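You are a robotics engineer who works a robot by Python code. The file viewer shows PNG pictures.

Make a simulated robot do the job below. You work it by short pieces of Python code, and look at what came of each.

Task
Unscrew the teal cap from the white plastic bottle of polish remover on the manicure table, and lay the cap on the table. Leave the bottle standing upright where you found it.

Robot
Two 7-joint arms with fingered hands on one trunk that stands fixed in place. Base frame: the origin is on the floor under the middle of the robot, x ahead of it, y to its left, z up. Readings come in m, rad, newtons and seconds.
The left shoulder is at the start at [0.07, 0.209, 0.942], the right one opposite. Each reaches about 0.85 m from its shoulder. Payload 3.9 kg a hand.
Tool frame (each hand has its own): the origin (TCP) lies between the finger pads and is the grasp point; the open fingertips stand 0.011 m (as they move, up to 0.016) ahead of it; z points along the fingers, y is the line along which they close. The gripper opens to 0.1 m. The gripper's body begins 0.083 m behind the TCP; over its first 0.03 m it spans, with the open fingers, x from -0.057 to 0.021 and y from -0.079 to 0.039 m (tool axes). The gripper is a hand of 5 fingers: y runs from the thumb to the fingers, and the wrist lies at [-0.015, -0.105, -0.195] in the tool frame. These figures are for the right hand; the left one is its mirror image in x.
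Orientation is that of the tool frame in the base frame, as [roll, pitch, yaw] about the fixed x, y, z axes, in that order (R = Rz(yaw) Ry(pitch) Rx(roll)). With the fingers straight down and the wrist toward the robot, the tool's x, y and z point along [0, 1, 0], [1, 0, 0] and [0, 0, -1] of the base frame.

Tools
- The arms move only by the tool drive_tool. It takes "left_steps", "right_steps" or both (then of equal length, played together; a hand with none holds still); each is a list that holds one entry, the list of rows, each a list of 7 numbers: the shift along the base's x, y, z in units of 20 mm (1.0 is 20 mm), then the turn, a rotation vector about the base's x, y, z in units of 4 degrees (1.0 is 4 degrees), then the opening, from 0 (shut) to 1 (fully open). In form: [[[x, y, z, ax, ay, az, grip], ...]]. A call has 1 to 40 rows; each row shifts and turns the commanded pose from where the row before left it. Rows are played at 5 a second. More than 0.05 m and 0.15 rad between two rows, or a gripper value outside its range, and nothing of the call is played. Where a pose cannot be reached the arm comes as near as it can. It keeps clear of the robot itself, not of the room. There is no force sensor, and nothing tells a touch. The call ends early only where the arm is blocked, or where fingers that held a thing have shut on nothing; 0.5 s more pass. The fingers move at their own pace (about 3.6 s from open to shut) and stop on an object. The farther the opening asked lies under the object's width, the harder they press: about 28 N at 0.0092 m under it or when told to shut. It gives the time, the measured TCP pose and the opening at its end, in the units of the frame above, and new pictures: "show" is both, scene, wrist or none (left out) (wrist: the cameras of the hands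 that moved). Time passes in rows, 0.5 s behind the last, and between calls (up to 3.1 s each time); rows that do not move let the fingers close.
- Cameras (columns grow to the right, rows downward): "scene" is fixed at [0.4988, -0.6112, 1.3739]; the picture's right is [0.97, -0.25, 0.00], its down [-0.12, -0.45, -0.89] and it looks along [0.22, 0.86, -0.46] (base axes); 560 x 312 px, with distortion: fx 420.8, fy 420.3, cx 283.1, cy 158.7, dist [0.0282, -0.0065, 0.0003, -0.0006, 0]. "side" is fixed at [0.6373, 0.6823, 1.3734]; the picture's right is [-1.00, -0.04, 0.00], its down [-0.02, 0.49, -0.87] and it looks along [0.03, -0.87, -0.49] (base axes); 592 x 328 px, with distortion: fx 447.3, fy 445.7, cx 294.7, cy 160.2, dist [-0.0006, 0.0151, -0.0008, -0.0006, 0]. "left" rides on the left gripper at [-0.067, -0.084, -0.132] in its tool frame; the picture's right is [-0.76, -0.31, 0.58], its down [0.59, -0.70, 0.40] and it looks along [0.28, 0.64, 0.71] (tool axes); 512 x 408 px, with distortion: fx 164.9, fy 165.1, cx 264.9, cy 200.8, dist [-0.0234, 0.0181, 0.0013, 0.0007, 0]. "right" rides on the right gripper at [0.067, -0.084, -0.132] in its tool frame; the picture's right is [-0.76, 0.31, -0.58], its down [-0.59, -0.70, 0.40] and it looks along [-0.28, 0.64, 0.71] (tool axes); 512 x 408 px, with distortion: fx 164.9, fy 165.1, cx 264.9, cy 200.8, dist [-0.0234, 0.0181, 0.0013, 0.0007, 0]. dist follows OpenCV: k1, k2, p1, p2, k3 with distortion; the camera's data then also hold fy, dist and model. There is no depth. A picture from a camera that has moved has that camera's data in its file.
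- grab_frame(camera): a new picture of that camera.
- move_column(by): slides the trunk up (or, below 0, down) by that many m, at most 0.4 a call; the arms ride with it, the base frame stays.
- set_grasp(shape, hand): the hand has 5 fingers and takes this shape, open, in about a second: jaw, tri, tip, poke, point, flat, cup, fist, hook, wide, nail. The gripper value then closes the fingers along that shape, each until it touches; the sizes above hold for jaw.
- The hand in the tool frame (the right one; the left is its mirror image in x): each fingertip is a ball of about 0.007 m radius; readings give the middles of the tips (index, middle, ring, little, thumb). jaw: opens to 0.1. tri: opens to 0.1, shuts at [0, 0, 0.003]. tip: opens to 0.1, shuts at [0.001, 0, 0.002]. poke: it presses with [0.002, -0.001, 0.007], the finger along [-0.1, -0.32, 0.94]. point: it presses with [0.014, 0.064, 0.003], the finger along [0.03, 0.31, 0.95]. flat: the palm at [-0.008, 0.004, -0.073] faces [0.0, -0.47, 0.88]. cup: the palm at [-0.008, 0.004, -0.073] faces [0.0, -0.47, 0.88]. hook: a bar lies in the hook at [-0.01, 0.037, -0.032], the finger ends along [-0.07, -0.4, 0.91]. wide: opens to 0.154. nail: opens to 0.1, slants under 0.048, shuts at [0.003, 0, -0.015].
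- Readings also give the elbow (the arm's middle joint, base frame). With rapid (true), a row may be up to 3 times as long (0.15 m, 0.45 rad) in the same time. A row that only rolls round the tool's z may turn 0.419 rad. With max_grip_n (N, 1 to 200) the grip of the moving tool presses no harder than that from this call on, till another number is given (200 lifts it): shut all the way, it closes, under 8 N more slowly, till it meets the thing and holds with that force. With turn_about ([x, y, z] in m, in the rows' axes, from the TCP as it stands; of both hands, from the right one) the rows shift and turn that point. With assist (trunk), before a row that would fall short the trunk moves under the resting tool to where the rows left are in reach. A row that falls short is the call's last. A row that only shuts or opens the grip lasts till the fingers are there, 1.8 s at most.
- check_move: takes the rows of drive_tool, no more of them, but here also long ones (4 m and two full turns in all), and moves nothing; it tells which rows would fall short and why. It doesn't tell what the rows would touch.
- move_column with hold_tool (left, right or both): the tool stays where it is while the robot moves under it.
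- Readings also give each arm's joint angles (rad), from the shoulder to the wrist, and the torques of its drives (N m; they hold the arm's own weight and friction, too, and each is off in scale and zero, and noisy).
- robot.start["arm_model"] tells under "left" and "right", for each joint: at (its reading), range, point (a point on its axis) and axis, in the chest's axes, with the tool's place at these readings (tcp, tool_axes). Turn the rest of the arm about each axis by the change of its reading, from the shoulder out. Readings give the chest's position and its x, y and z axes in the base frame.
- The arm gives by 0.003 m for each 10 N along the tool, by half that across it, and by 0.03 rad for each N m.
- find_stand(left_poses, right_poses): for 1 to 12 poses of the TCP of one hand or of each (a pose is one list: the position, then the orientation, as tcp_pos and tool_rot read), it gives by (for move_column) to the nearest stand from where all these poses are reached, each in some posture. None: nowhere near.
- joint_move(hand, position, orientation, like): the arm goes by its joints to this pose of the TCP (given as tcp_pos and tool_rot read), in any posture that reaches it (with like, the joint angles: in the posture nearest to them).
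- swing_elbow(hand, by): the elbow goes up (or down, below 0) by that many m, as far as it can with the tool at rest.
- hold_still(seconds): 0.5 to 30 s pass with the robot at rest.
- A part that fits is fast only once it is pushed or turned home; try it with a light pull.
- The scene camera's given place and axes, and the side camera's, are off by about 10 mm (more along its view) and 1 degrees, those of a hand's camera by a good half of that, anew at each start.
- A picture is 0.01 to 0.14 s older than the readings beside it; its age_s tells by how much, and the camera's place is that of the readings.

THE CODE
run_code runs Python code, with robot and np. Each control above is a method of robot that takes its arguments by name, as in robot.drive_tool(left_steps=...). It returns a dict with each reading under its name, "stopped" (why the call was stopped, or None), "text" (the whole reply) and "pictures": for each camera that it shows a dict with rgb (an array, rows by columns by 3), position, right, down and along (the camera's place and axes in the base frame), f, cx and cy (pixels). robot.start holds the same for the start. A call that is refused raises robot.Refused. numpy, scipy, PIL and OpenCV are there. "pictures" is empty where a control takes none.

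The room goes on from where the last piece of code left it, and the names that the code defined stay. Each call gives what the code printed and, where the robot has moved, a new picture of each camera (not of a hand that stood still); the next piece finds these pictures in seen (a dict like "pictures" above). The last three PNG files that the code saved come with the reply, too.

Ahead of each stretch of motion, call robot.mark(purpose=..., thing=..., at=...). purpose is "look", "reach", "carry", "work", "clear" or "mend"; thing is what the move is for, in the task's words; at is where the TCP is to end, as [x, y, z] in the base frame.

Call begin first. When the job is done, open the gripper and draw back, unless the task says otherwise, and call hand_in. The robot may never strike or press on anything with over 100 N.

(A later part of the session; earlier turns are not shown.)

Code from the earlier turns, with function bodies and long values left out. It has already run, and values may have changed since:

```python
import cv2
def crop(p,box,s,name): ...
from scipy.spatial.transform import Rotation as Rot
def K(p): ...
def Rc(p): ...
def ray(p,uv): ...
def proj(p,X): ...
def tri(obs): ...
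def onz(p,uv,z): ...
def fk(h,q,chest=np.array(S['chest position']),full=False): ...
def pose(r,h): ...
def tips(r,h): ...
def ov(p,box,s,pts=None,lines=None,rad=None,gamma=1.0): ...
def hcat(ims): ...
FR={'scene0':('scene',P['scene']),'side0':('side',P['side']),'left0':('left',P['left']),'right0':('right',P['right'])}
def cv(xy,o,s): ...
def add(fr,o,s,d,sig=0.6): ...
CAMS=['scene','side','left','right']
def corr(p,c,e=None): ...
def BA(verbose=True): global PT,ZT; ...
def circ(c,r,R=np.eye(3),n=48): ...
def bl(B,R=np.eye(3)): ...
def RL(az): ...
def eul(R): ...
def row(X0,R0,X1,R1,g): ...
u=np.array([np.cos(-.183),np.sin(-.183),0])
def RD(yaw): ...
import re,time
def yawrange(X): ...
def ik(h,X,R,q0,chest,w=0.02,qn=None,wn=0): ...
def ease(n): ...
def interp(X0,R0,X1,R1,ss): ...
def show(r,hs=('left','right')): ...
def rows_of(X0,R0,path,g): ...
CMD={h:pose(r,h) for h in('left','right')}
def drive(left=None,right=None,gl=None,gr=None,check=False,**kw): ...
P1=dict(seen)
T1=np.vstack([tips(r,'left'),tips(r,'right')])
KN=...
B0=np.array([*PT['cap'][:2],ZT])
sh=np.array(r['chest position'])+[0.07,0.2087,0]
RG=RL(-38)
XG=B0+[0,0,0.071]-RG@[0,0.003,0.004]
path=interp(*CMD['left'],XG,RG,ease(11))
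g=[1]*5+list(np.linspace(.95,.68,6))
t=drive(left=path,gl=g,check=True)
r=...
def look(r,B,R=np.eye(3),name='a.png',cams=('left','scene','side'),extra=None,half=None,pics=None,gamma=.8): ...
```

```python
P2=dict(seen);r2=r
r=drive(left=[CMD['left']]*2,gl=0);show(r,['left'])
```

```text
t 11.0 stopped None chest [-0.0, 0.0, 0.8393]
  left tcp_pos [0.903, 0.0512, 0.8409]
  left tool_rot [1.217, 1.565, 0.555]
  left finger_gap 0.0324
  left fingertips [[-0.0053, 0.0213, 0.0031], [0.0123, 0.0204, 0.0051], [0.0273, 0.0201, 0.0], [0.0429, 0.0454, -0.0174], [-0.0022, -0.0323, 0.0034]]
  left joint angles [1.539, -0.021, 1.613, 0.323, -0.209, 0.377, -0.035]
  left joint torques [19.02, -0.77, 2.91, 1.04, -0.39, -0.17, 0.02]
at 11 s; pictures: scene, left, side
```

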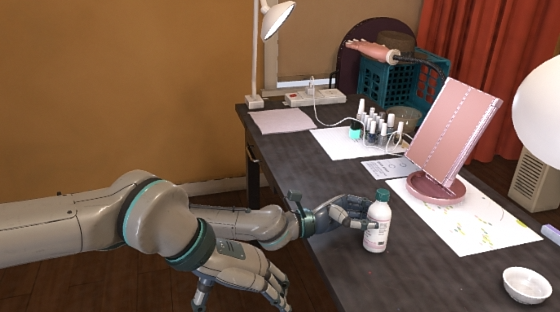

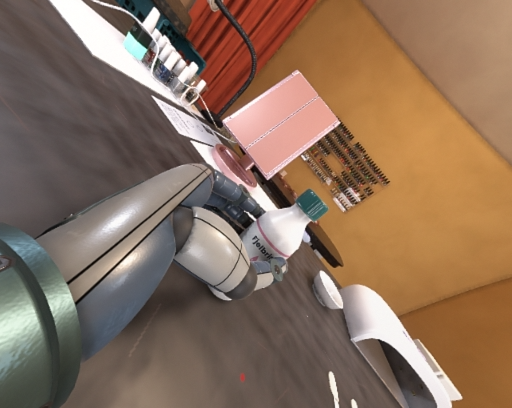

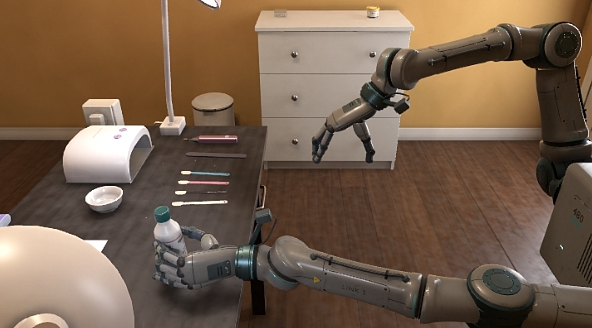

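```python
P3=dict(seen);r3=r
look(r,B0)
```

```text
at 11 s; pictures: a.png
```

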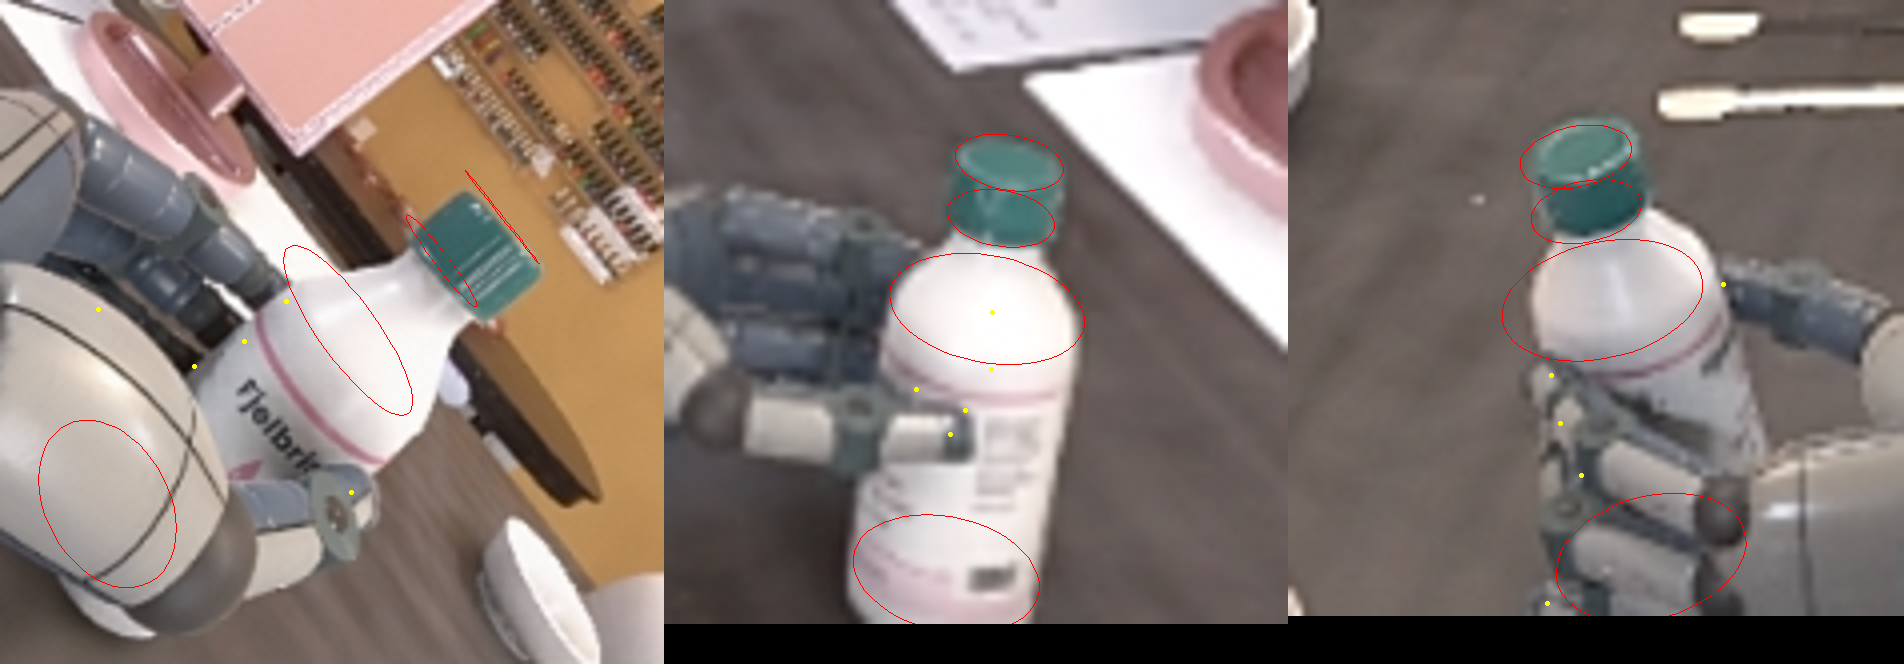

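```python
print(r['text'])
hcat([ov(P2['left'],(195,170,340,320),6),ov(P3['left'],(195,170,340,320),6)]).save('a.png')
hcat([ov(P2['scene'],(335,180,405,260),11),ov(P3['scene'],(335,180,405,260),11)]).save('b.png')
pr=robot.grab_frame(camera='right')['pictures']['right'];P3['right']=pr
hcat([ov(P2['side'],(135,200,225,295),7),ov(P3['side'],(135,200,225,295),7),ov(corr(pr,'right'),(185,10,265,110),7,lines=bl(B0))]).save('c.png')
```

```text
t: 11.0
left_tcp_pos: [0.903, 0.0512, 0.8409]
left_tool_rot: [1.217, 1.565, 0.555]
left_finger_gap: 0.0324
left_shape: jaw
left_fingertips: [[-0.0053, 0.0213, 0.0031], [0.0123, 0.0204, 0.0051], [0.0273, 0.0201, 0.0], [0.0429, 0.0454, -0.0174], [-0.0022, -0.0323, 0.0034]]
left_joint angles: [1.539, -0.021, 1.613, 0.323, -0.209, 0.377, -0.035]
left_joint torques: [19.02, -0.77, 2.91, 1.04, -0.39, -0.17, 0.02]
left_elbow: [0.3534, 0.1755, 0.8302]
right_tcp_pos: [0.5781, -0.1643, 0.894]
right_tool_rot: [-3.141, 0.001, 1.626]
right_finger_gap: 0.0999
right_shape: jaw
right_fingertips: [[0.006, 0.055, 0.0006], [-0.0112, 0.0565, 0.0043], [-0.0285, 0.0577, -0.0003], [-0.0428, 0.053, -0.0211], [0.0001, -0.0583, 0.0026]]
right_joint angles: [2.962, 0.267, 0.29, 1.623, -0.262, -0.935, 0.581]
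right_joint torques: [8.29, -0.95, 3.78, -10.84, -0.15, 0.7, -0.04]
right_elbow: [0.1488, -0.2777, 1.1099]
left joints allow a turn about the tool's z of: [0.0, -0.349]
trunk travel left (down, up): [-0.484, 0.356]
chest position: [-0.0, 0.0, 0.8393]
chest axes: [[1.0, 0.0001, 0.0], [-0.0001, 1.0, 0.0], [0.0, 0.0, 1.0]]
at 11 s; pictures: a.png, b.png, c.png
```

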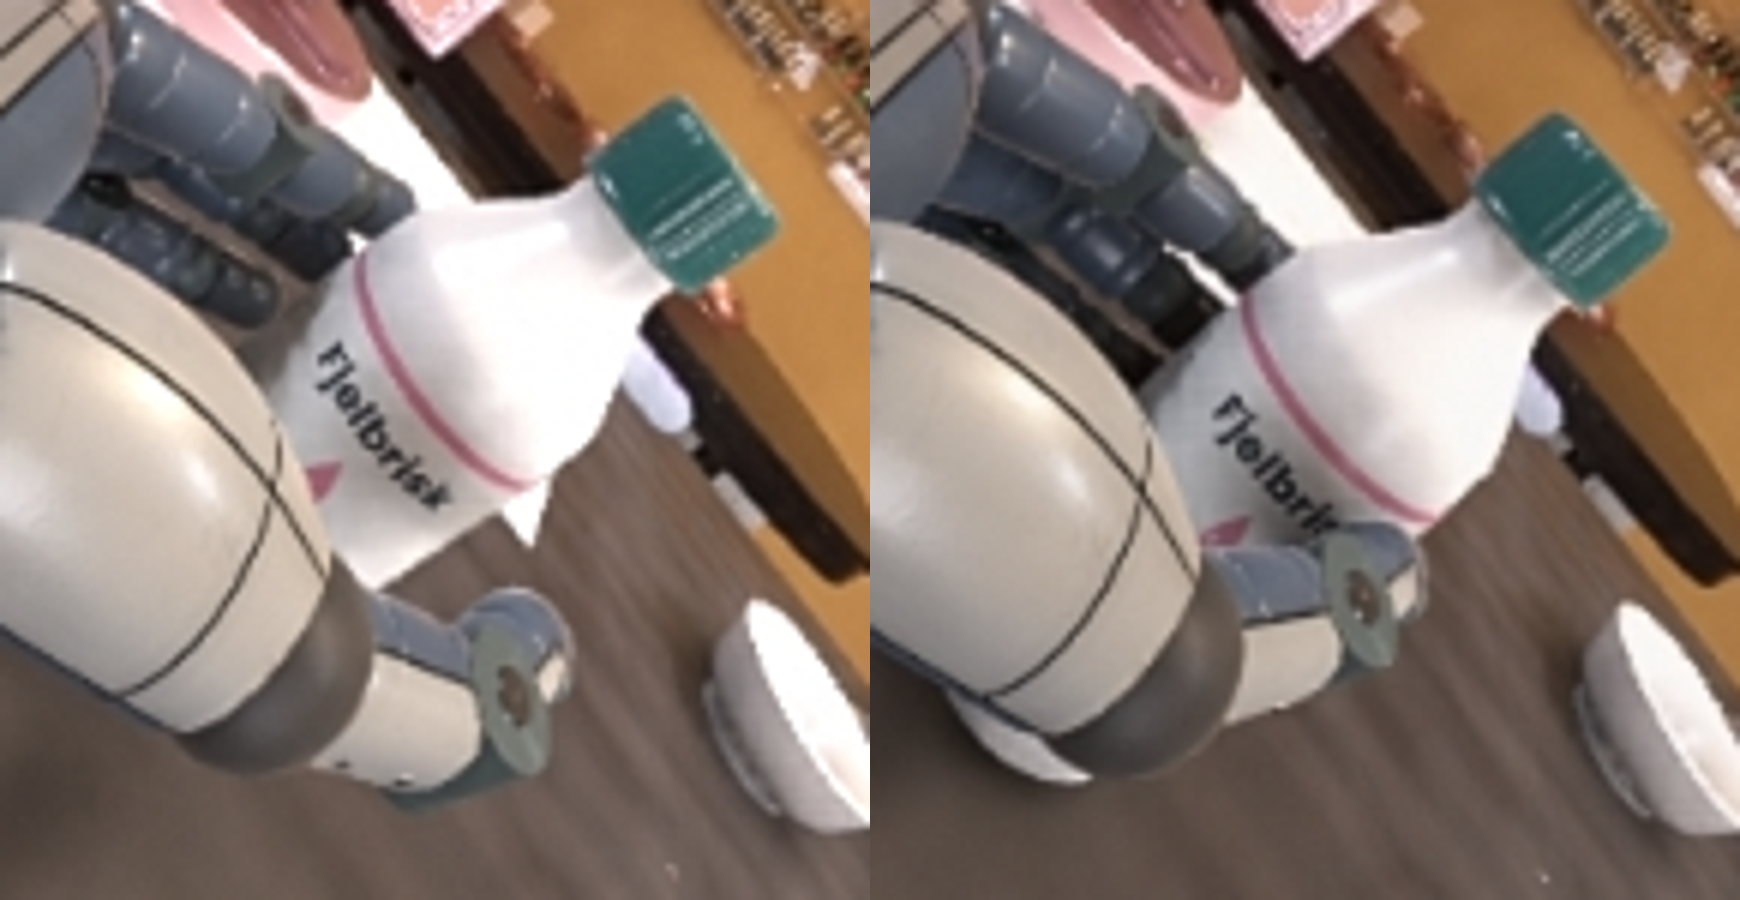

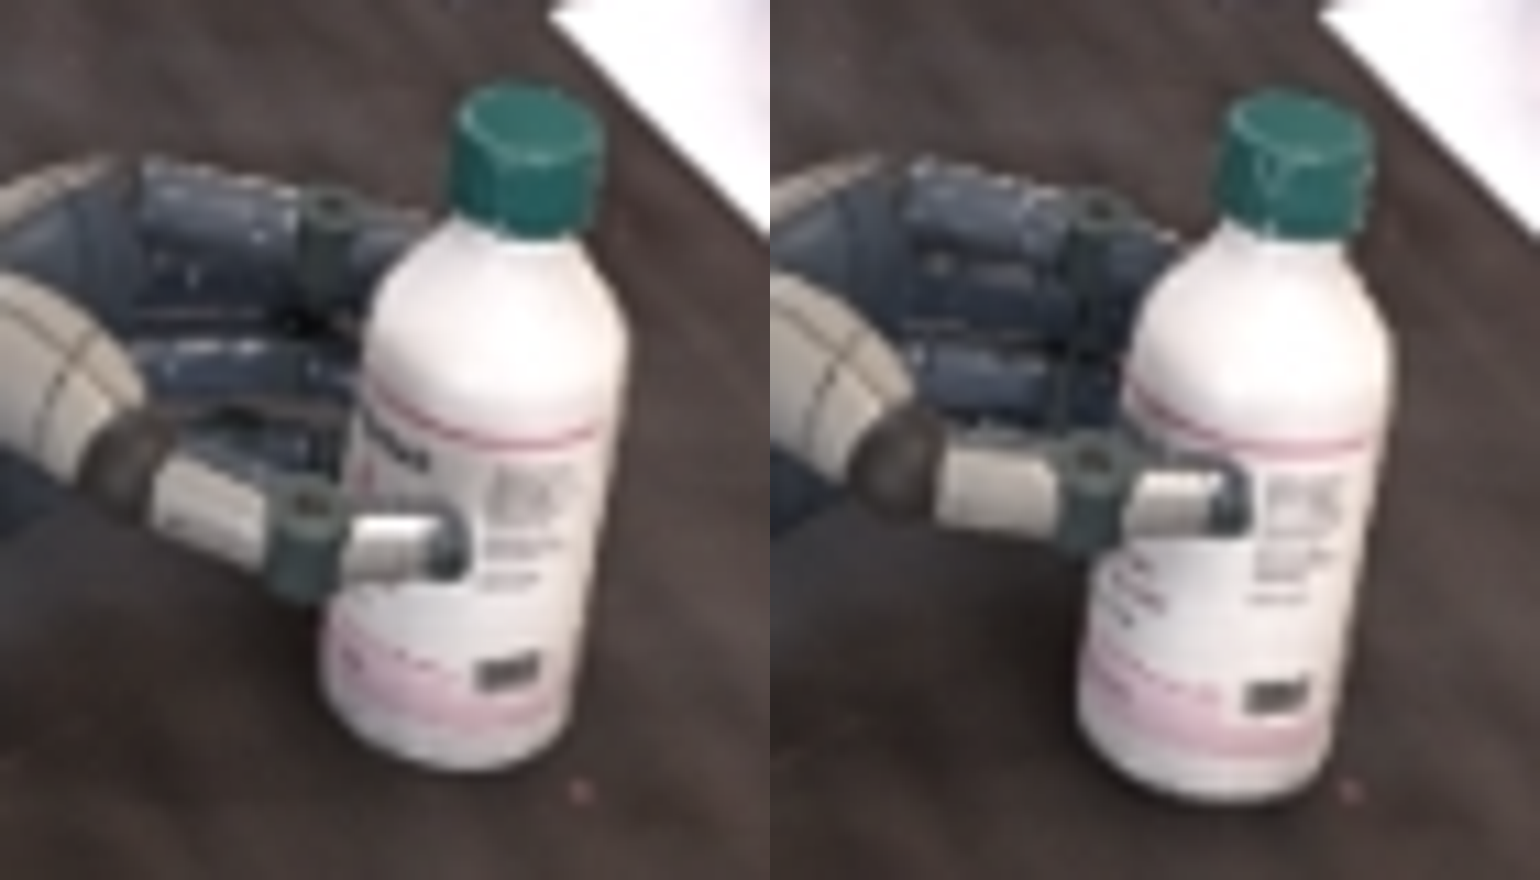

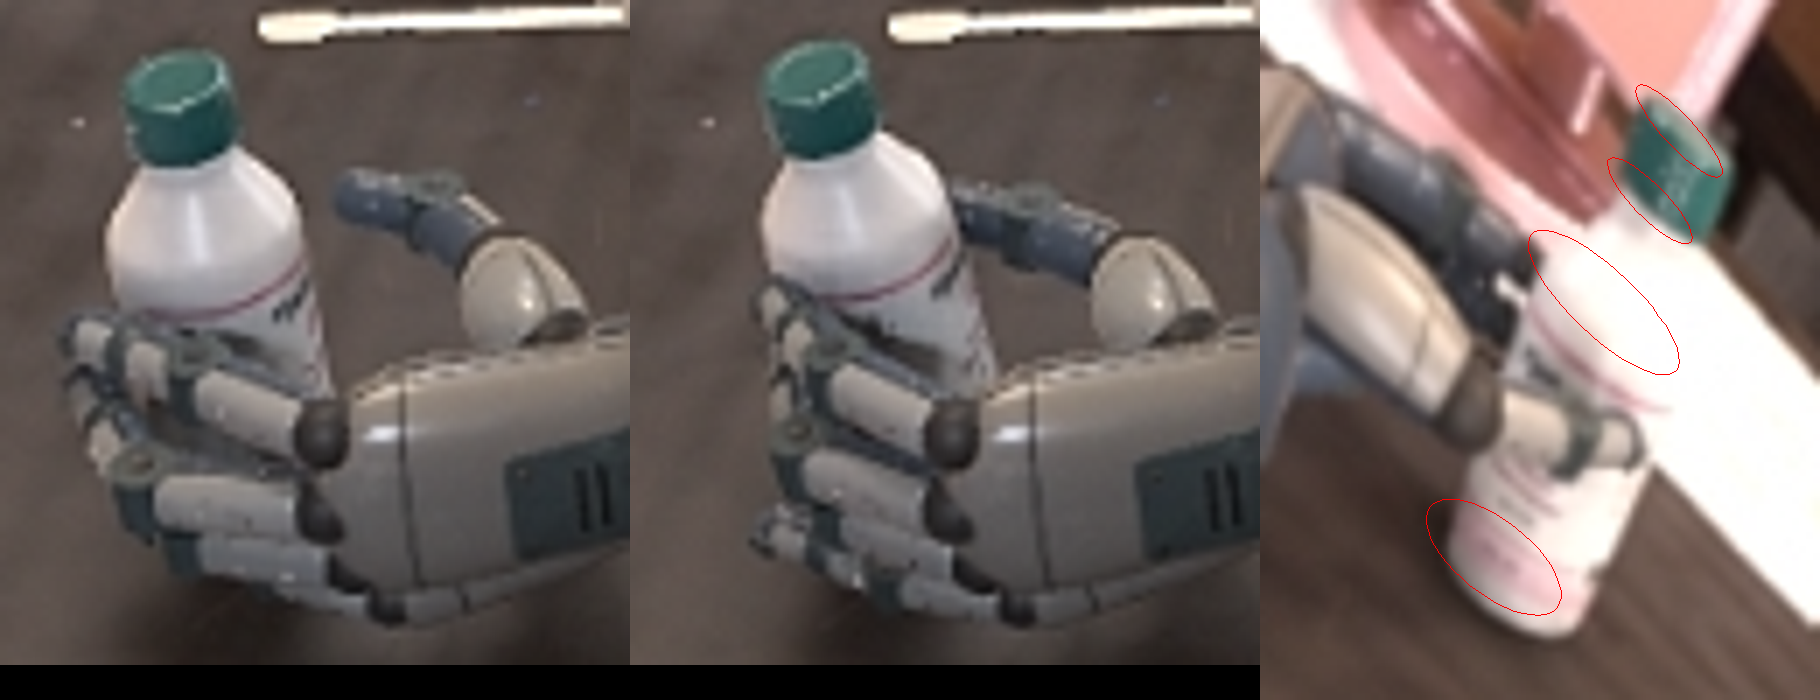

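```python
X0,R0=CMD['left']
def bez(pts,ss):
    from math import comb
    pts=np.array(pts);n=len(pts)-1
    return [sum(comb(n,i)*s**i*(1-s)**(n-i)*pts[i] for i in range(n+1)) for s in ss]
X1=X0-0.07*u+[0,0,0.025]
robot.mark(purpose='carry',thing='white plastic bottle of polish remover',at=[float(v) for v in X1])
path=[(X,R0) for X in bez([X0,X0+[0,0,0.025]-0.004*u,X1],ease(9))]
r=drive(left=path,gl=0,max_grip_n=16);show(r,['left'])
```

```text
t 13.3 stopped None chest [0.0001, 0.0001, 0.8391]
  left tcp_pos [0.833, 0.0633, 0.8644]
  left tool_rot [1.624, 1.566, 0.964]
  left finger_gap 0.0345
  left fingertips [[-0.0065, 0.0227, 0.0036], [0.0111, 0.0206, 0.0047], [0.0273, 0.0182, 0.0006], [0.0433, 0.0523, -0.0212], [0.0001, -0.0332, 0.003]]
  left joint angles [1.59, 0.431, 1.569, 1.161, -0.192, 0.829, -0.236]
  left joint torques [19.32, -0.31, 9.35, -0.35, -0.92, -0.48, 0.04]
at 13 s; pictures: scene, left, side
```

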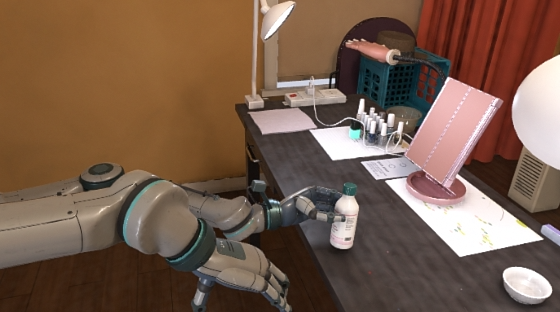

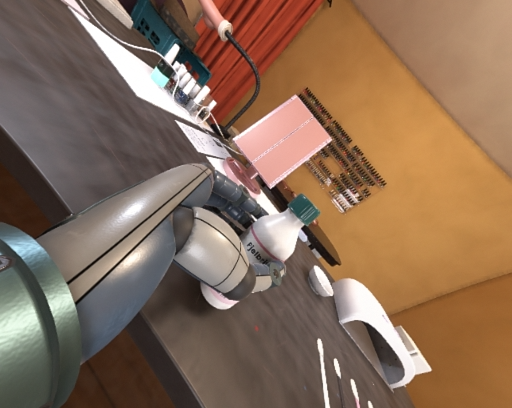

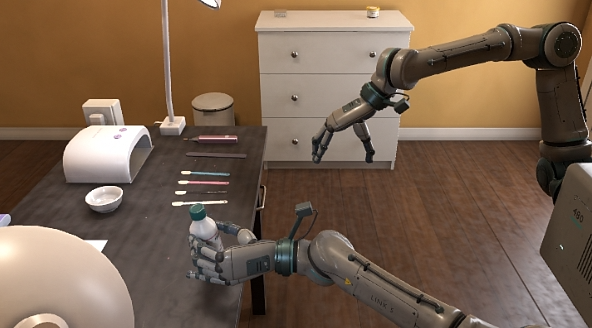

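```python
P4=dict(seen);r4=r
P4['right']=robot.grab_frame(camera='right')['pictures']['right']
hcat([ov(P3['left'],(195,170,340,320),6),ov(P4['left'],(195,170,340,320),6)]).save('a.png')
X,R=pose(r,'left')
look(r,X+R@[0.071,-0.005,0.003],name='b.png',cams=('right','scene','side'),pics=P4,half=0.1)
```

```text
at 13 s; pictures: a.png, b.png
```

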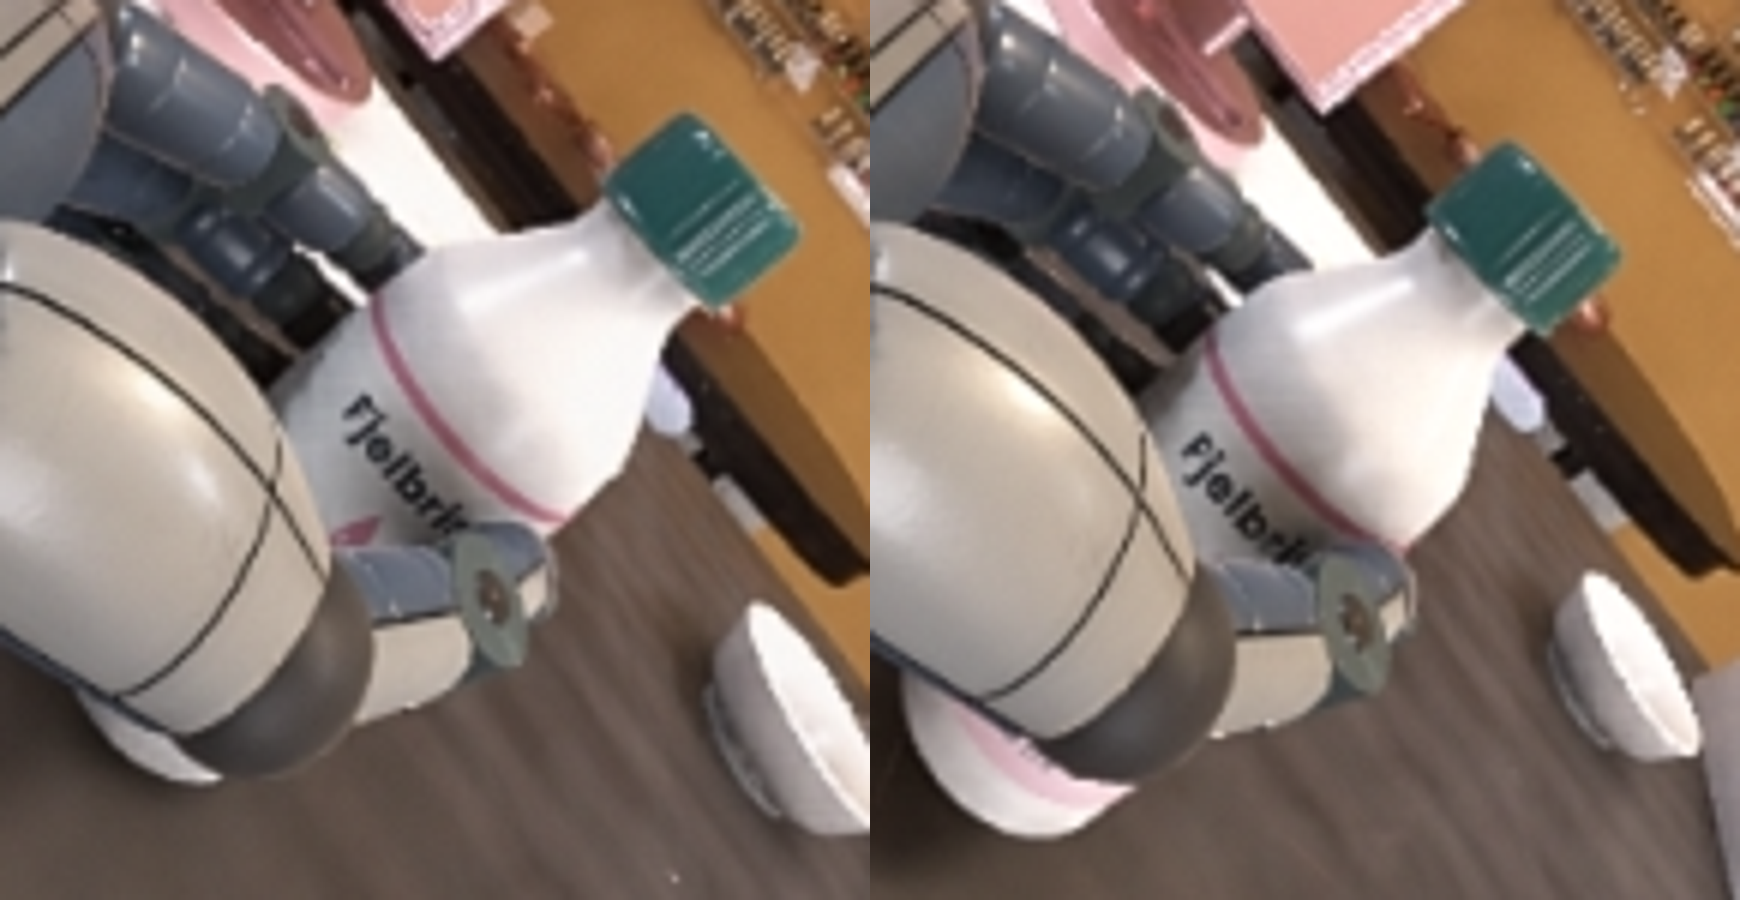

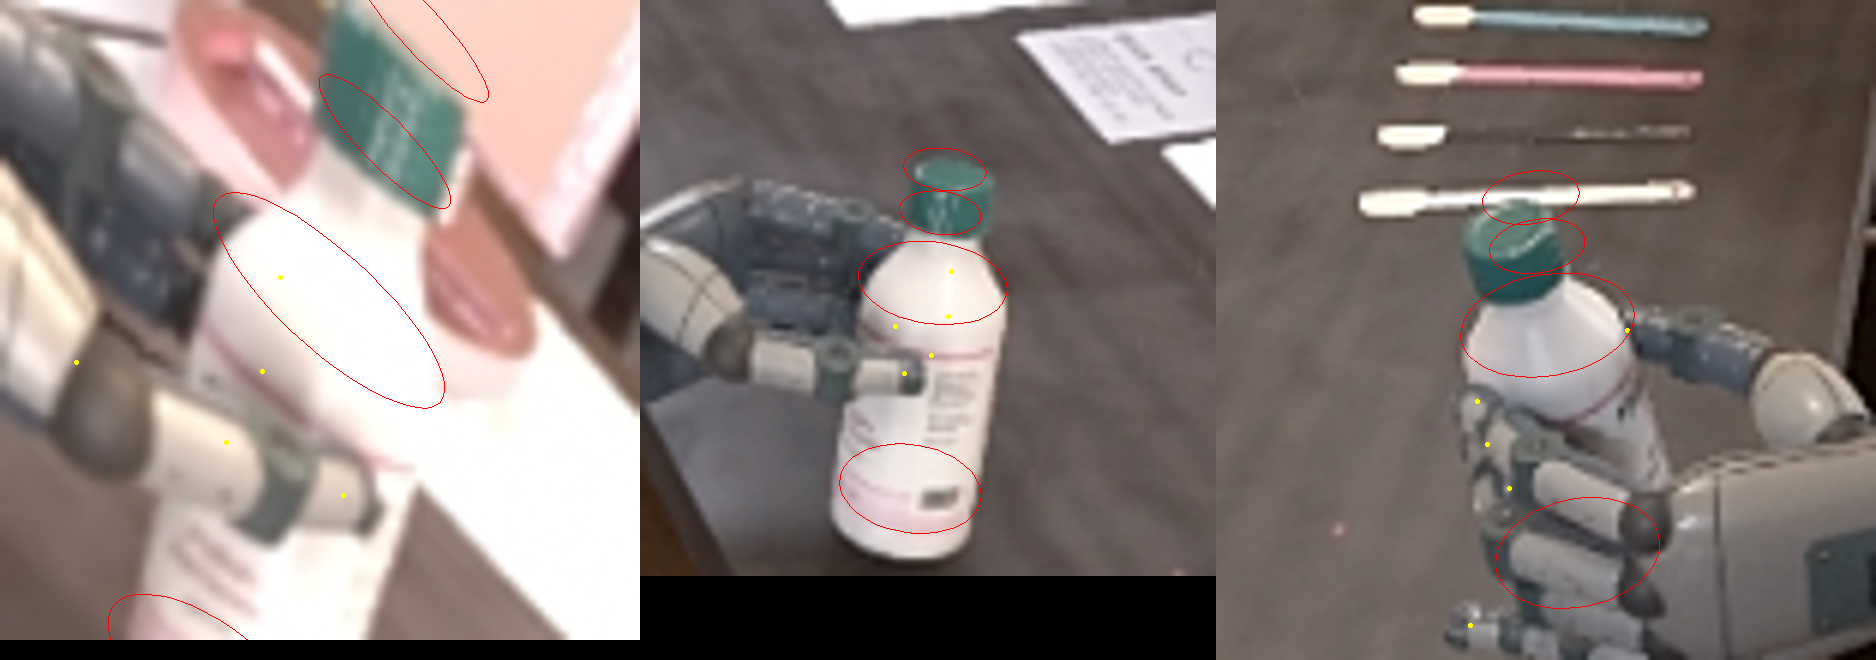

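```python
def capmask(p,box=None):
    a=p['rgb'].astype(float);m=(a[...,1]>a[...,0]*1.25+4)&(a[...,1]>a[...,2]*0.9)
    if box is not None:
        k=np.zeros_like(m);k[box[1]:box[3],box[0]:box[2]]=1;m&=k
    n,l,st,c=cv2.connectedComponentsWithStats(m.astype(np.uint8));i=1+np.argmax(st[1:,4])
    h=cv2.convexHull(np.argwhere(l==i)[:,::-1].astype(np.int32));M=cv2.moments(h)
    return np.array([M['m10']/M['m00'],M['m01']/M['m00'],M['m00']])
bx=(270,170,345,245)
print(capmask(P2['left'],bx),capmask(P3['left'],bx),capmask(P4['left'],bx))
print(capmask(robot.grab_frame(camera='left')['pictures']['left'],bx))
r=robot.hold_still(seconds=1.5);show(r,['left'])
print(capmask(robot.grab_frame(camera='left')['pictures']['left'],bx))
```

```text
[308.1065 202.2869 474.    ] [311.433 204.83  476.5  ] [303.4862 209.0302 441.5   ]
[303.4862 209.0302 441.5   ]
t 14.8 stopped None chest [0.0002, 0.0, 0.8391]
  left tcp_pos [0.8333, 0.0631, 0.8643]
  left tool_rot [1.754, 1.567, 1.091]
  left finger_gap 0.0343
  left fingertips [[-0.0065, 0.0227, 0.0036], [0.0111, 0.0206, 0.0047], [0.0265, 0.0183, 0.0004], [0.0443, 0.0496, -0.0187], [-0.0009, -0.0326, 0.003]]
  left joint angles [1.59, 0.431, 1.569, 1.159, -0.192, 0.826, -0.234]
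  left joint torques [19.11, -0.29, 9.31, -0.26, -0.97, -0.37, 0.02]
[303.8756 208.2514 431.5   ]
at 15 s; pictures: scene, side
```

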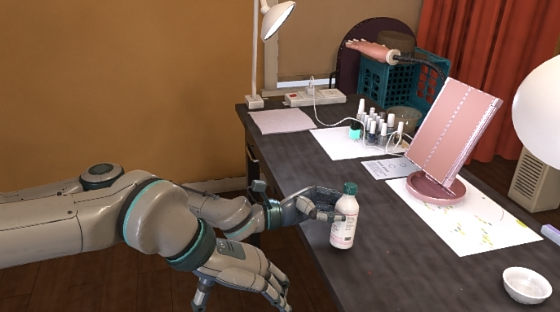

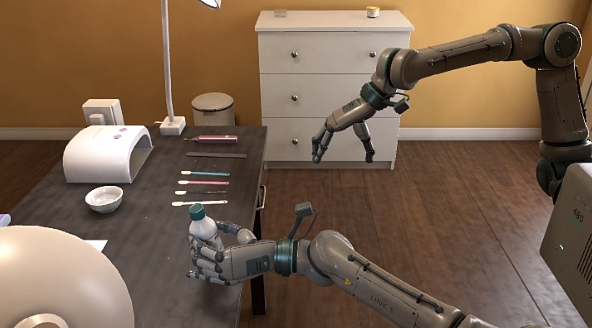

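```python
def grab(): return {c:robot.grab_frame(camera=c)['pictures'][c] for c in CAMS}
P5=grab();r5=r
def capcenter(pics,guess,cams=CAMS):
    ob=[]
    for c in cams:
        p=corr(pics[c],c);uv=proj(p,guess)[0];hw=0.028*p['f']/((guess-p['position'])@p['along'])*1.2
        box=tuple(max(0,int(v)) for v in(uv[0]-hw,uv[1]-hw,uv[0]+hw,uv[1]+hw))
        ob.append((p,capmask(p,box)[:2]))
    return tri(ob)
print('ref',capcenter(P2,B0+[0,0,.1265],('left','scene','side')),B0+[0,0,.1265])
X,R=pose(r,'left')
cc,e=capcenter(P5,X+[0,0,.05],('left','scene','side'));print(cc,e,R.T@(cc-X))
def axisR(a):
    a=np.array(a)/np.linalg.norm(a);v=np.cross([0,0,1],a);s=np.linalg.norm(v)
    return Rot.from_rotvec(v/max(s,1e-9)*np.arctan2(s,a[2])).as_matrix()
a=R@np.array([-1,0.135,0.0]);a/=np.linalg.norm(a)
Bc=cc-0.1265*a;Rb=axisR(a)
look(r,Bc,Rb,pics=P5,half=0.11)
ov(corr(P5['right'],'right'),(140,0,260,130),8,tips(r,'left'),lines=bl(Bc,Rb)).save('b.png')
print(Bc)
```

```text
ref (array([0.9076, 0.0512, 0.8951]), [array([-0.5, -1. ]), array([0. , 0.5]), array([ 0.1, -0.5])]) [0.9076 0.0515 0.8962]
[0.8391 0.0625 0.9118] [array([-0.5, -1. ]), array([-0.1,  0.6]), array([-0.1, -0.6])] [-0.0475  0.0033  0.0049]
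[0.8289 0.0496 0.7864]
at 15 s; pictures: a.png, b.png
```

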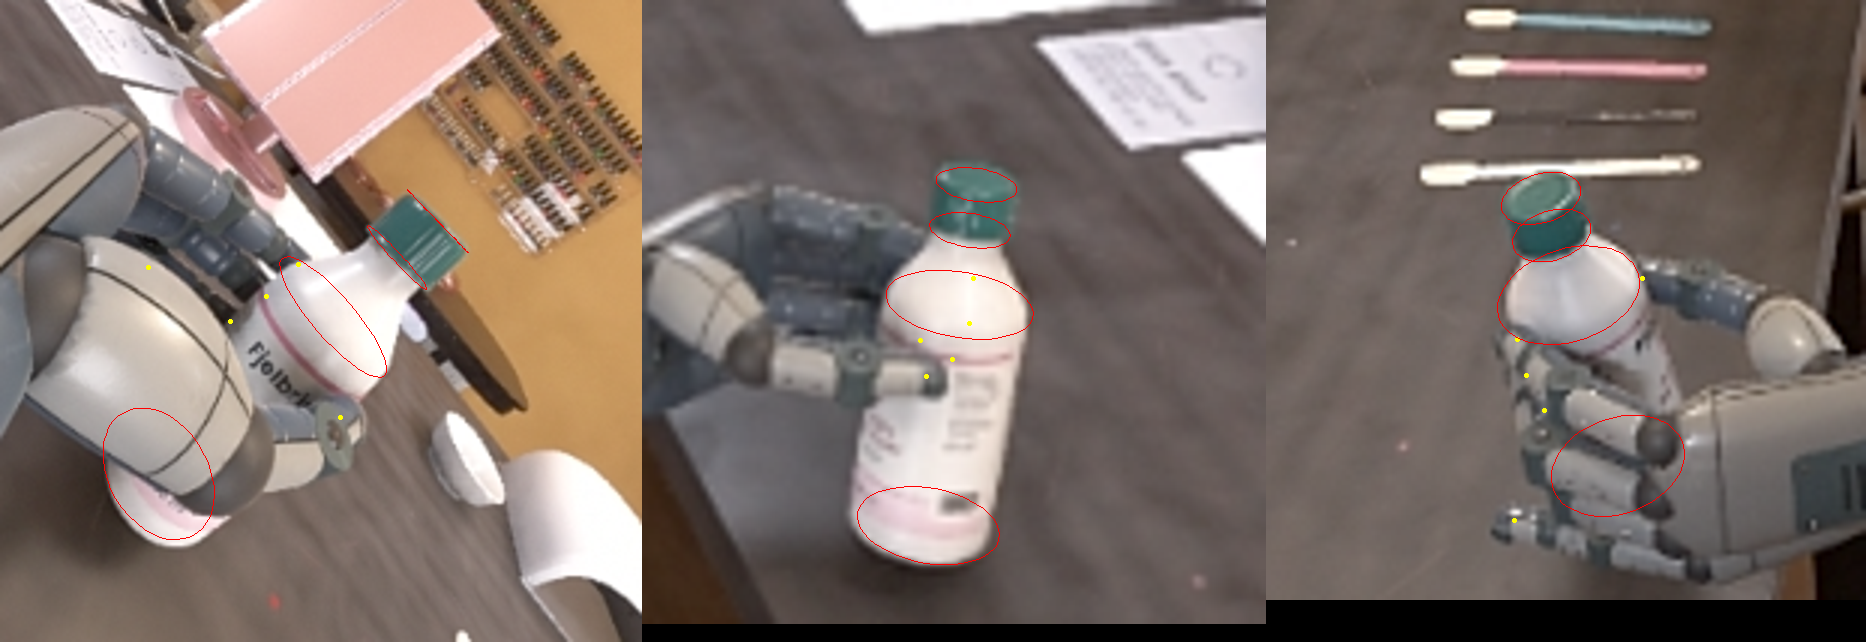

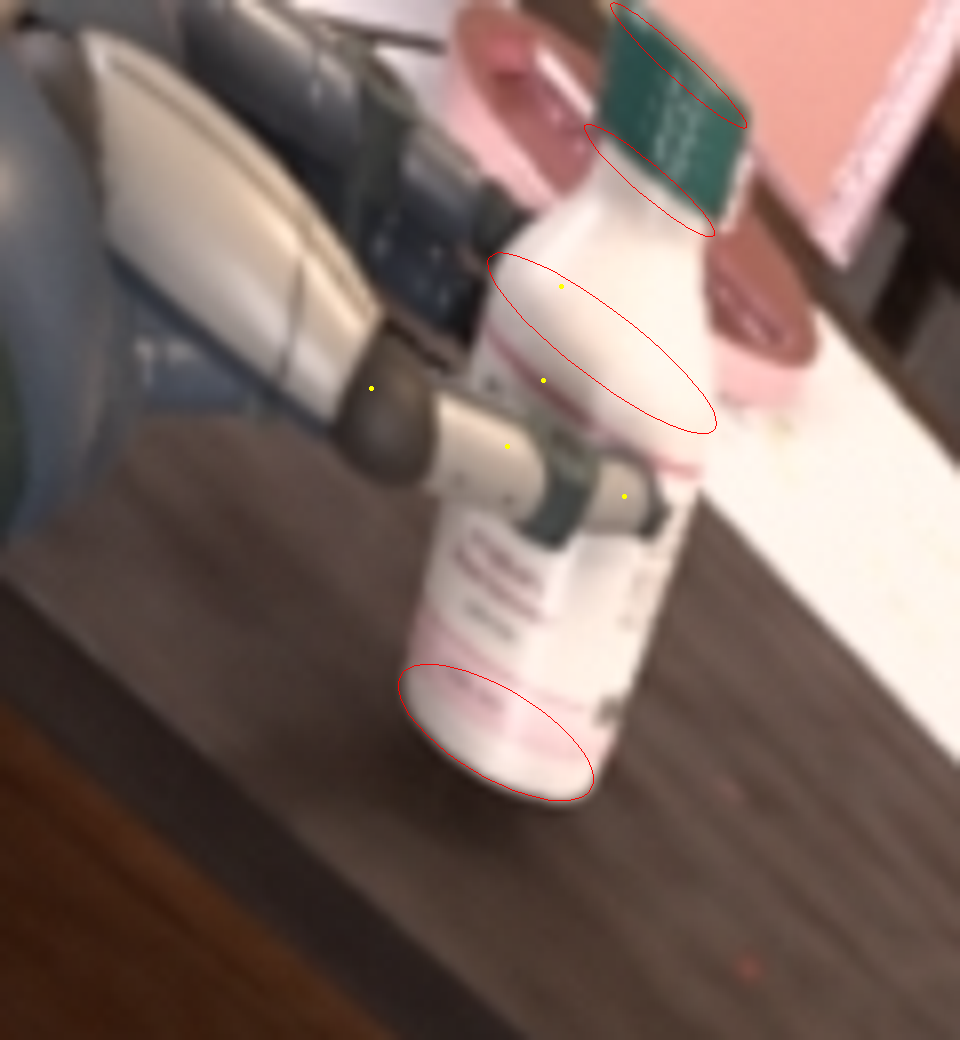

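```python
aT=np.array([-1,0.15,0.022]);aT/=np.linalg.norm(aT)   # bottle axis in left tool frame
cT=np.array([-0.0485,0.0035,0.005])                   # cap centre in left tool frame
def Lpose(capc,az):
    R=RL(az);R=axisR(R@aT).T@R;return np.array(capc)-R@cT,R
def scan(cap,az,y0):
    Lp=Lpose(cap,az);cap=np.array(cap)
    ys=list(np.arange(y0,y0+421,15))
    rp=[(cap+[0,-0.03,0.1],RD(60)),(cap+[0,0,0.04],RD(y0))]+[(cap,RD(y)) for y in ys]
    t=drive(left=[Lp]*len(rp),right=rp,gl=0,gr=0.5,check=True)
    out=[]
    for l in t.split('\n'):
        m=re.search(r'would fall short: rows? (\d+)',l)
        if m: i=int(m.group(1));out.append((l[:5],ys[i-3] if i>=3 else 'row%d'%i,l[l.find('('):][:60]))
    return out or 'all'
for cap in [(0.5,-0.05,0.80),(0.48,-0.05,0.75),(0.52,-0.08,0.85)]:
    for y0 in(-75,-50,-25,0):
        print(cap,y0,scan(cap,-65,y0))
```

```text
(0.5, -0.05, 0.8) -75 [('right', 'row2', "(row 2: the arm would meet the robot's body; short by 0.033 ")]
(0.5, -0.05, 0.8) -50 [('right', 'row2', "(row 2: the arm would meet the robot's body; short by 0.025 ")]
(0.5, -0.05, 0.8) -25 [('right', 'row2', "(row 2: the arm would meet the robot's body; short by 0.013 ")]
(0.5, -0.05, 0.8) 0 [('right', np.int64(420), '(row 31: joint 6, 7 at its end (1 is at the shoulder); short')]
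(0.48, -0.05, 0.75) -75 [('right', 'row2', "(row 2: the arm would meet the robot's body; short by 0.031 ")]
(0.48, -0.05, 0.75) -50 [('right', 'row2', "(row 2: the arm would meet the robot's body; short by 0.024 ")]
(0.48, -0.05, 0.75) -25 [('right', 'row2', "(row 2: the arm would meet the robot's body; short by 0.012 ")]
(0.48, -0.05, 0.75) 0 [('right', np.int64(420), '(row 31: joint 6, 7 at its end (1 is at the shoulder); short')]
(0.52, -0.08, 0.85) -75 [('right', 'row2', "(row 2: the arm would meet the robot's body; short by 0.032 ")]
(0.52, -0.08, 0.85) -50 [('right', 'row2', "(row 2: the arm would meet the robot's body; short by 0.024 ")]
(0.52, -0.08, 0.85) -25 [('right', 'row2', "(row 2: the arm would meet the robot's body; short by 0.013 ")]
(0.52, -0.08, 0.85) 0 [('right', np.int64(255), '(row 20: joint 6 at its end (1 is at the shoulder); short by')]
at 15 s; pictures: scene, side
```

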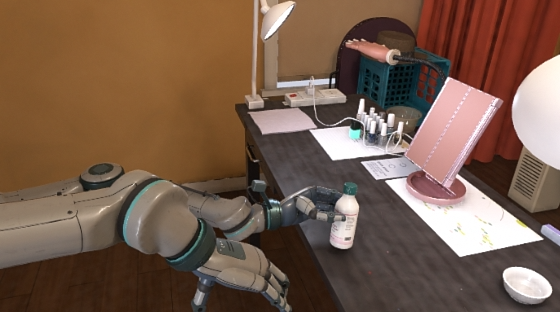

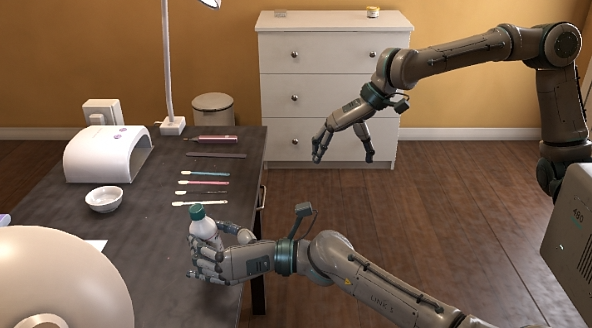

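```python
CAPW=np.array([0.5,-0.05,0.795])
XW,RW=Lpose(CAPW,-65)
X0,R0=CMD['left'];n=22;ss=ease(n)
lp=[(X,Rr[1]) for X,Rr in zip(bez([X0,X0+[-0.12,0,0.025],XW+[0.1,0.04,0.03],XW],ss),interp(X0,R0,XW,RW,ss))]
cR=np.array([-0.0025,-0.0015,0.0037])
def Rpose(c,yaw,cR_=None,A=np.eye(3)):
    R=A@RD(yaw);return np.array(c)-R@(cR if cR_ is None else cR_),R
XH,RH=Rpose(CAPW+[0,0,0.05],5)
X0r,R0r=CMD['right'];s2=np.r_[np.zeros(8),ease(n-8)]
rp=[(X,Rr[1]) for X,Rr in zip(bez([X0r,XH+[0,-0.02,0.045],XH],s2),interp(X0r,R0r,XH,RH,s2))]
ok=True
for (X,R),(Y,_) in zip(lp,rp):
    b=X+R@(cT-0.1265*aT);c=X+R@cT;print(b,np.linalg.norm(Y-c).round(3))
    if b[0]>0.70 and b[2]<0.783: ok=False
t=drive(left=lp,right=rp,gl=0,gr=0.55,check=True);print(t,ok)
```

```text
[0.8243 0.051  0.7895] 0.348
[0.8189 0.051  0.7904] 0.344
[0.8101 0.0509 0.7916] 0.337
[0.798  0.0504 0.7924] 0.327
[0.783  0.0492 0.7922] 0.315
[0.7654 0.0469 0.7905] 0.3
[0.7457 0.0433 0.7866] 0.283
[0.7243 0.0383 0.7804] 0.265
[0.7017 0.032  0.7719] 0.244
[0.6785 0.0244 0.7613] 0.221
[0.6551 0.0158 0.7493] 0.196
[0.6319 0.0066 0.7364] 0.171
[ 0.6096 -0.0028  0.7234] 0.146
[ 0.5885 -0.012   0.7111] 0.124
[ 0.5691 -0.0207  0.7   ] 0.105
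[ 0.5515 -0.0284  0.6905] 0.089
[ 0.5362 -0.0351  0.6829] 0.076
[ 0.5234 -0.0405  0.6772] 0.067
[ 0.5133 -0.0447  0.6731] 0.061
[ 0.5059 -0.0477  0.6704] 0.057
[ 0.5015 -0.0494  0.669 ] 0.054
[ 0.5    -0.05    0.6685] 0.054
every row is in reach
left fingertips at the last pose, as now bent (base frame): [[0.524, -0.04, 0.755], [0.524, -0.041, 0.738], [0.523, -0.037, 0.721], [0.546, -0.006, 0.709], [0.474, -0.062, 0.742]]
right fingertips at the last pose, as now bent (base frame): [[0.514, -0.106, 0.848], [0.497, -0.109, 0.844], [0.48, -0.111, 0.848], [0.465, -0.108, 0.869], [0.498, 0.006, 0.846]] False
at 15 s; pictures: scene, side
```

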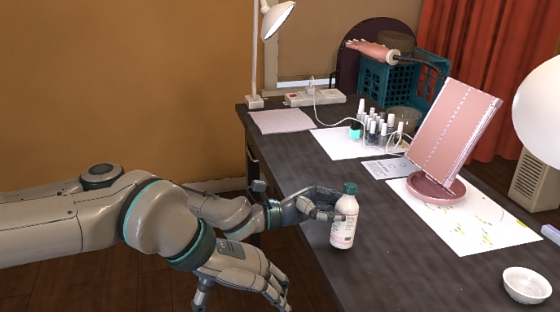

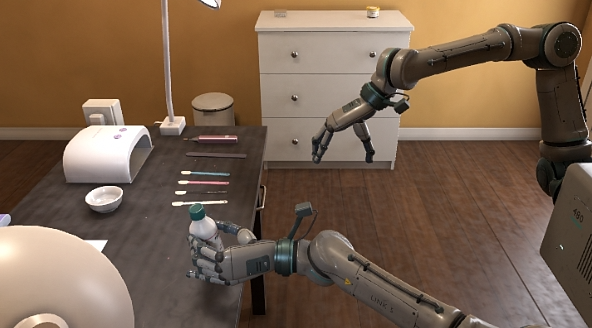

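```python
lp=[(X,Rr[1]) for X,Rr in zip(bez([X0,X0+[-0.12,0,0.045],XW+[0.09,0.04,0.06],XW],ss),interp(X0,R0,XW,RW,ss))]
ok=True
for (X,R),(Y,_) in zip(lp,rp):
    b=X+R@(cT-0.1265*aT);c=X+R@cT
    if b[0]>0.70 and b[2]<0.783: ok=False
    if np.linalg.norm((Y-c)[:2])<0.09: print((Y-c).round(3))
print(ok)
robot.mark(purpose='carry',thing='white plastic bottle of polish remover',at=[float(v) for v in XW])
t=drive(left=lp,right=rp,gl=0,gr=0.55,check=True)
if ok and t.startswith('every'):
    robot.set_grasp(shape='tri',hand='right')
    r=drive(left=lp,right=rp,gl=0,gr=0.5);show(r)
```

```text
[-0.047 -0.072  0.041]
[-0.037 -0.051  0.048]
[-0.027 -0.035  0.052]
[-0.017 -0.022  0.054]
[-0.009 -0.012  0.055]
[-0.003 -0.006  0.054]
[ 0.001 -0.002  0.054]
[ 0.003 -0.001  0.054]
True
Traceback (most recent call last):
  File "code24", line 13, in <module>
    r=drive(left=lp,right=rp,gl=0,gr=0.5);show(r)
  File "code10", line 18, in drive
    r=robot.drive_tool(**a,**kw)
Refused: row 14 steps farther than a row can; nothing moved
at 16 s; pictures: scene, side
```

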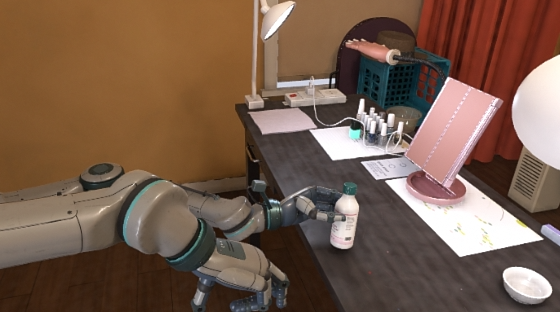

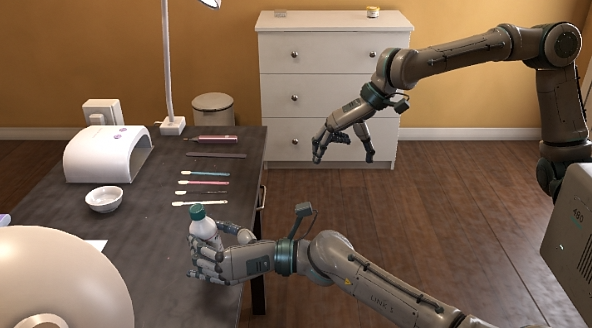

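```python
s2=np.r_[np.zeros(3),ease(n-3)]
rp=[(X,Rr[1]) for X,Rr in zip(bez([X0r,XH+[0,-0.04,0.06],XH],s2),interp(X0r,R0r,XH,RH,s2))]
for (X,R),(Y,_) in zip(lp,rp):
    c=X+R@cT
    if np.linalg.norm((Y-c)[:2])<0.14: print((Y-c).round(3))
t=drive(left=lp,right=rp,gl=0,gr=0.5,check=True);print(t)
if t.startswith('every'):
    r=drive(left=lp,right=rp,gl=0,gr=0.5);show(r)
```

```text
[-0.093 -0.096  0.02 ]
[-0.076 -0.077  0.029]
[-0.059 -0.06   0.037]
[-0.044 -0.045  0.043]
[-0.031 -0.031  0.047]
[-0.019 -0.02   0.05 ]
[-0.01  -0.012  0.052]
[-0.003 -0.006  0.053]
[ 0.001 -0.002  0.054]
[ 0.003 -0.001  0.054]
every row is in reach
left fingertips at the last pose, as now bent (base frame): [[0.524, -0.04, 0.755], [0.524, -0.041, 0.738], [0.523, -0.038, 0.722], [0.546, -0.007, 0.709], [0.474, -0.062, 0.742]]
right fingertips at the last pose, as now bent (base frame): [[0.516, -0.106, 0.848], [0.499, -0.109, 0.844], [0.478, -0.039, 0.884], [0.467, -0.041, 0.89], [0.498, 0.006, 0.845]]
t 20.4 stopped None chest [-0.0008, -0.0008, 0.843]
  left tcp_pos [0.5008, -0.0456, 0.7454]
  left tool_rot [1.427, 1.424, 0.292]
  left finger_gap 0.0348
  left fingertips [[-0.0065, 0.0227, 0.0036], [0.0111, 0.0206, 0.0047], [0.0267, 0.0182, 0.0007], [0.0426, 0.051, -0.0195], [0.0, -0.0327, 0.0033]]
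  left joint angles [1.278, 0.883, 1.401, 2.297, -0.962, 1.178, -0.162]
  left joint torques [11.53, 0.6, 8.9, 3.34, -1.11, -0.06, 0.02]
  right tcp_pos [0.5035, -0.0499, 0.8484]
  right tool_rot [-3.139, -0.002, 0.091]
  right finger_gap 0.0488
  right fingertips [[0.008, 0.032, 0.0041], [-0.0095, 0.0314, 0.0044], [-0.0238, -0.0169, -0.0408], [-0.0346, -0.0162, -0.0485], [-0.0005, -0.033, 0.0028]]
  right joint angles [2.789, -0.276, 0.473, 1.358, 0.159, -2.005, 2.717]
  right joint torques [8.59, 5.97, -1.4, -10.0, -0.6, -0.68, -0.03]
at 20 s; pictures: scene, right, left, side
```

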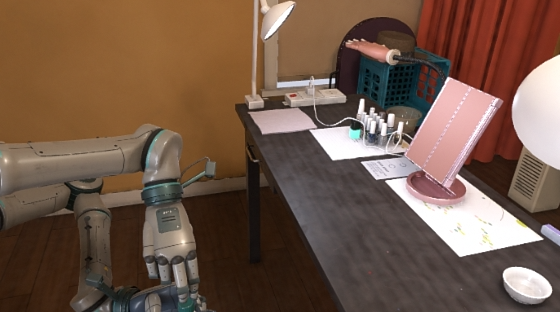

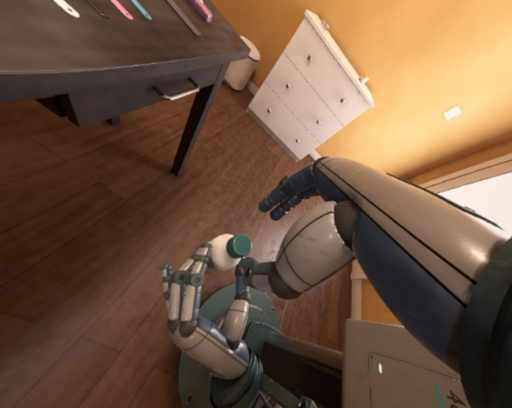

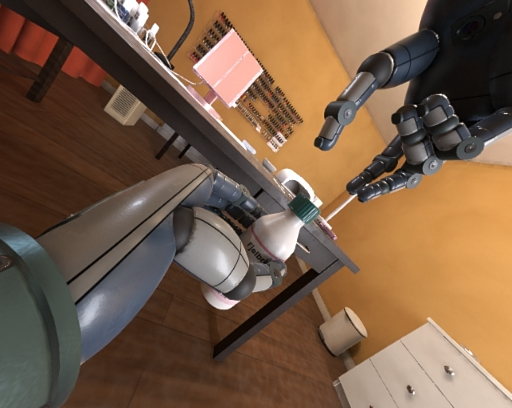

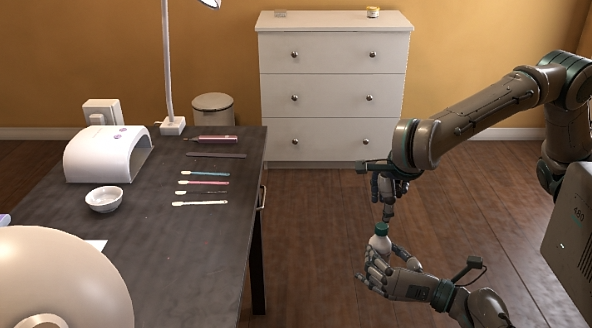

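```python
P6=dict(seen);r6=r
print(capmask(P6['left'],bx))
X,R=pose(r,'left');cm=X+R@cT;am=R@aT;print(cm,am)
print(capcenter(P6,cm,('left','right')),capcenter(P6,cm,('left','right','side')))
look(r,cm-0.1265*am,axisR(am),cams=('left','right','side'),half=0.1)
ov(corr(P6['left'],'left'),(190,110,400,320),5,tips(r,'right'),lines=bl(cm-0.1265*am,axisR(am)),rad=.007,gamma=.7).save('b.png')
ov(corr(P6['right'],'right'),(180,180,300,300),8,np.vstack([tips(r,'right'),tips(r,'left')]),lines=bl(cm-0.1265*am,axisR(am)),gamma=.7).save('c.png')
```

```text
[302.4404 207.5054 261.5   ]
[ 0.4992 -0.0507  0.794 ] [0.0036 0.0008 1.    ]
(array([ 0.499 , -0.0523,  0.7917]), [array([0.5, 0.2]), array([-0.4,  0.2])]) (array([ 0.4989, -0.0522,  0.7917]), [array([0.5, 0.2]), array([-0.4,  0.3]), array([-0., -0.])])
at 20 s; pictures: a.png, b.png, c.png
```

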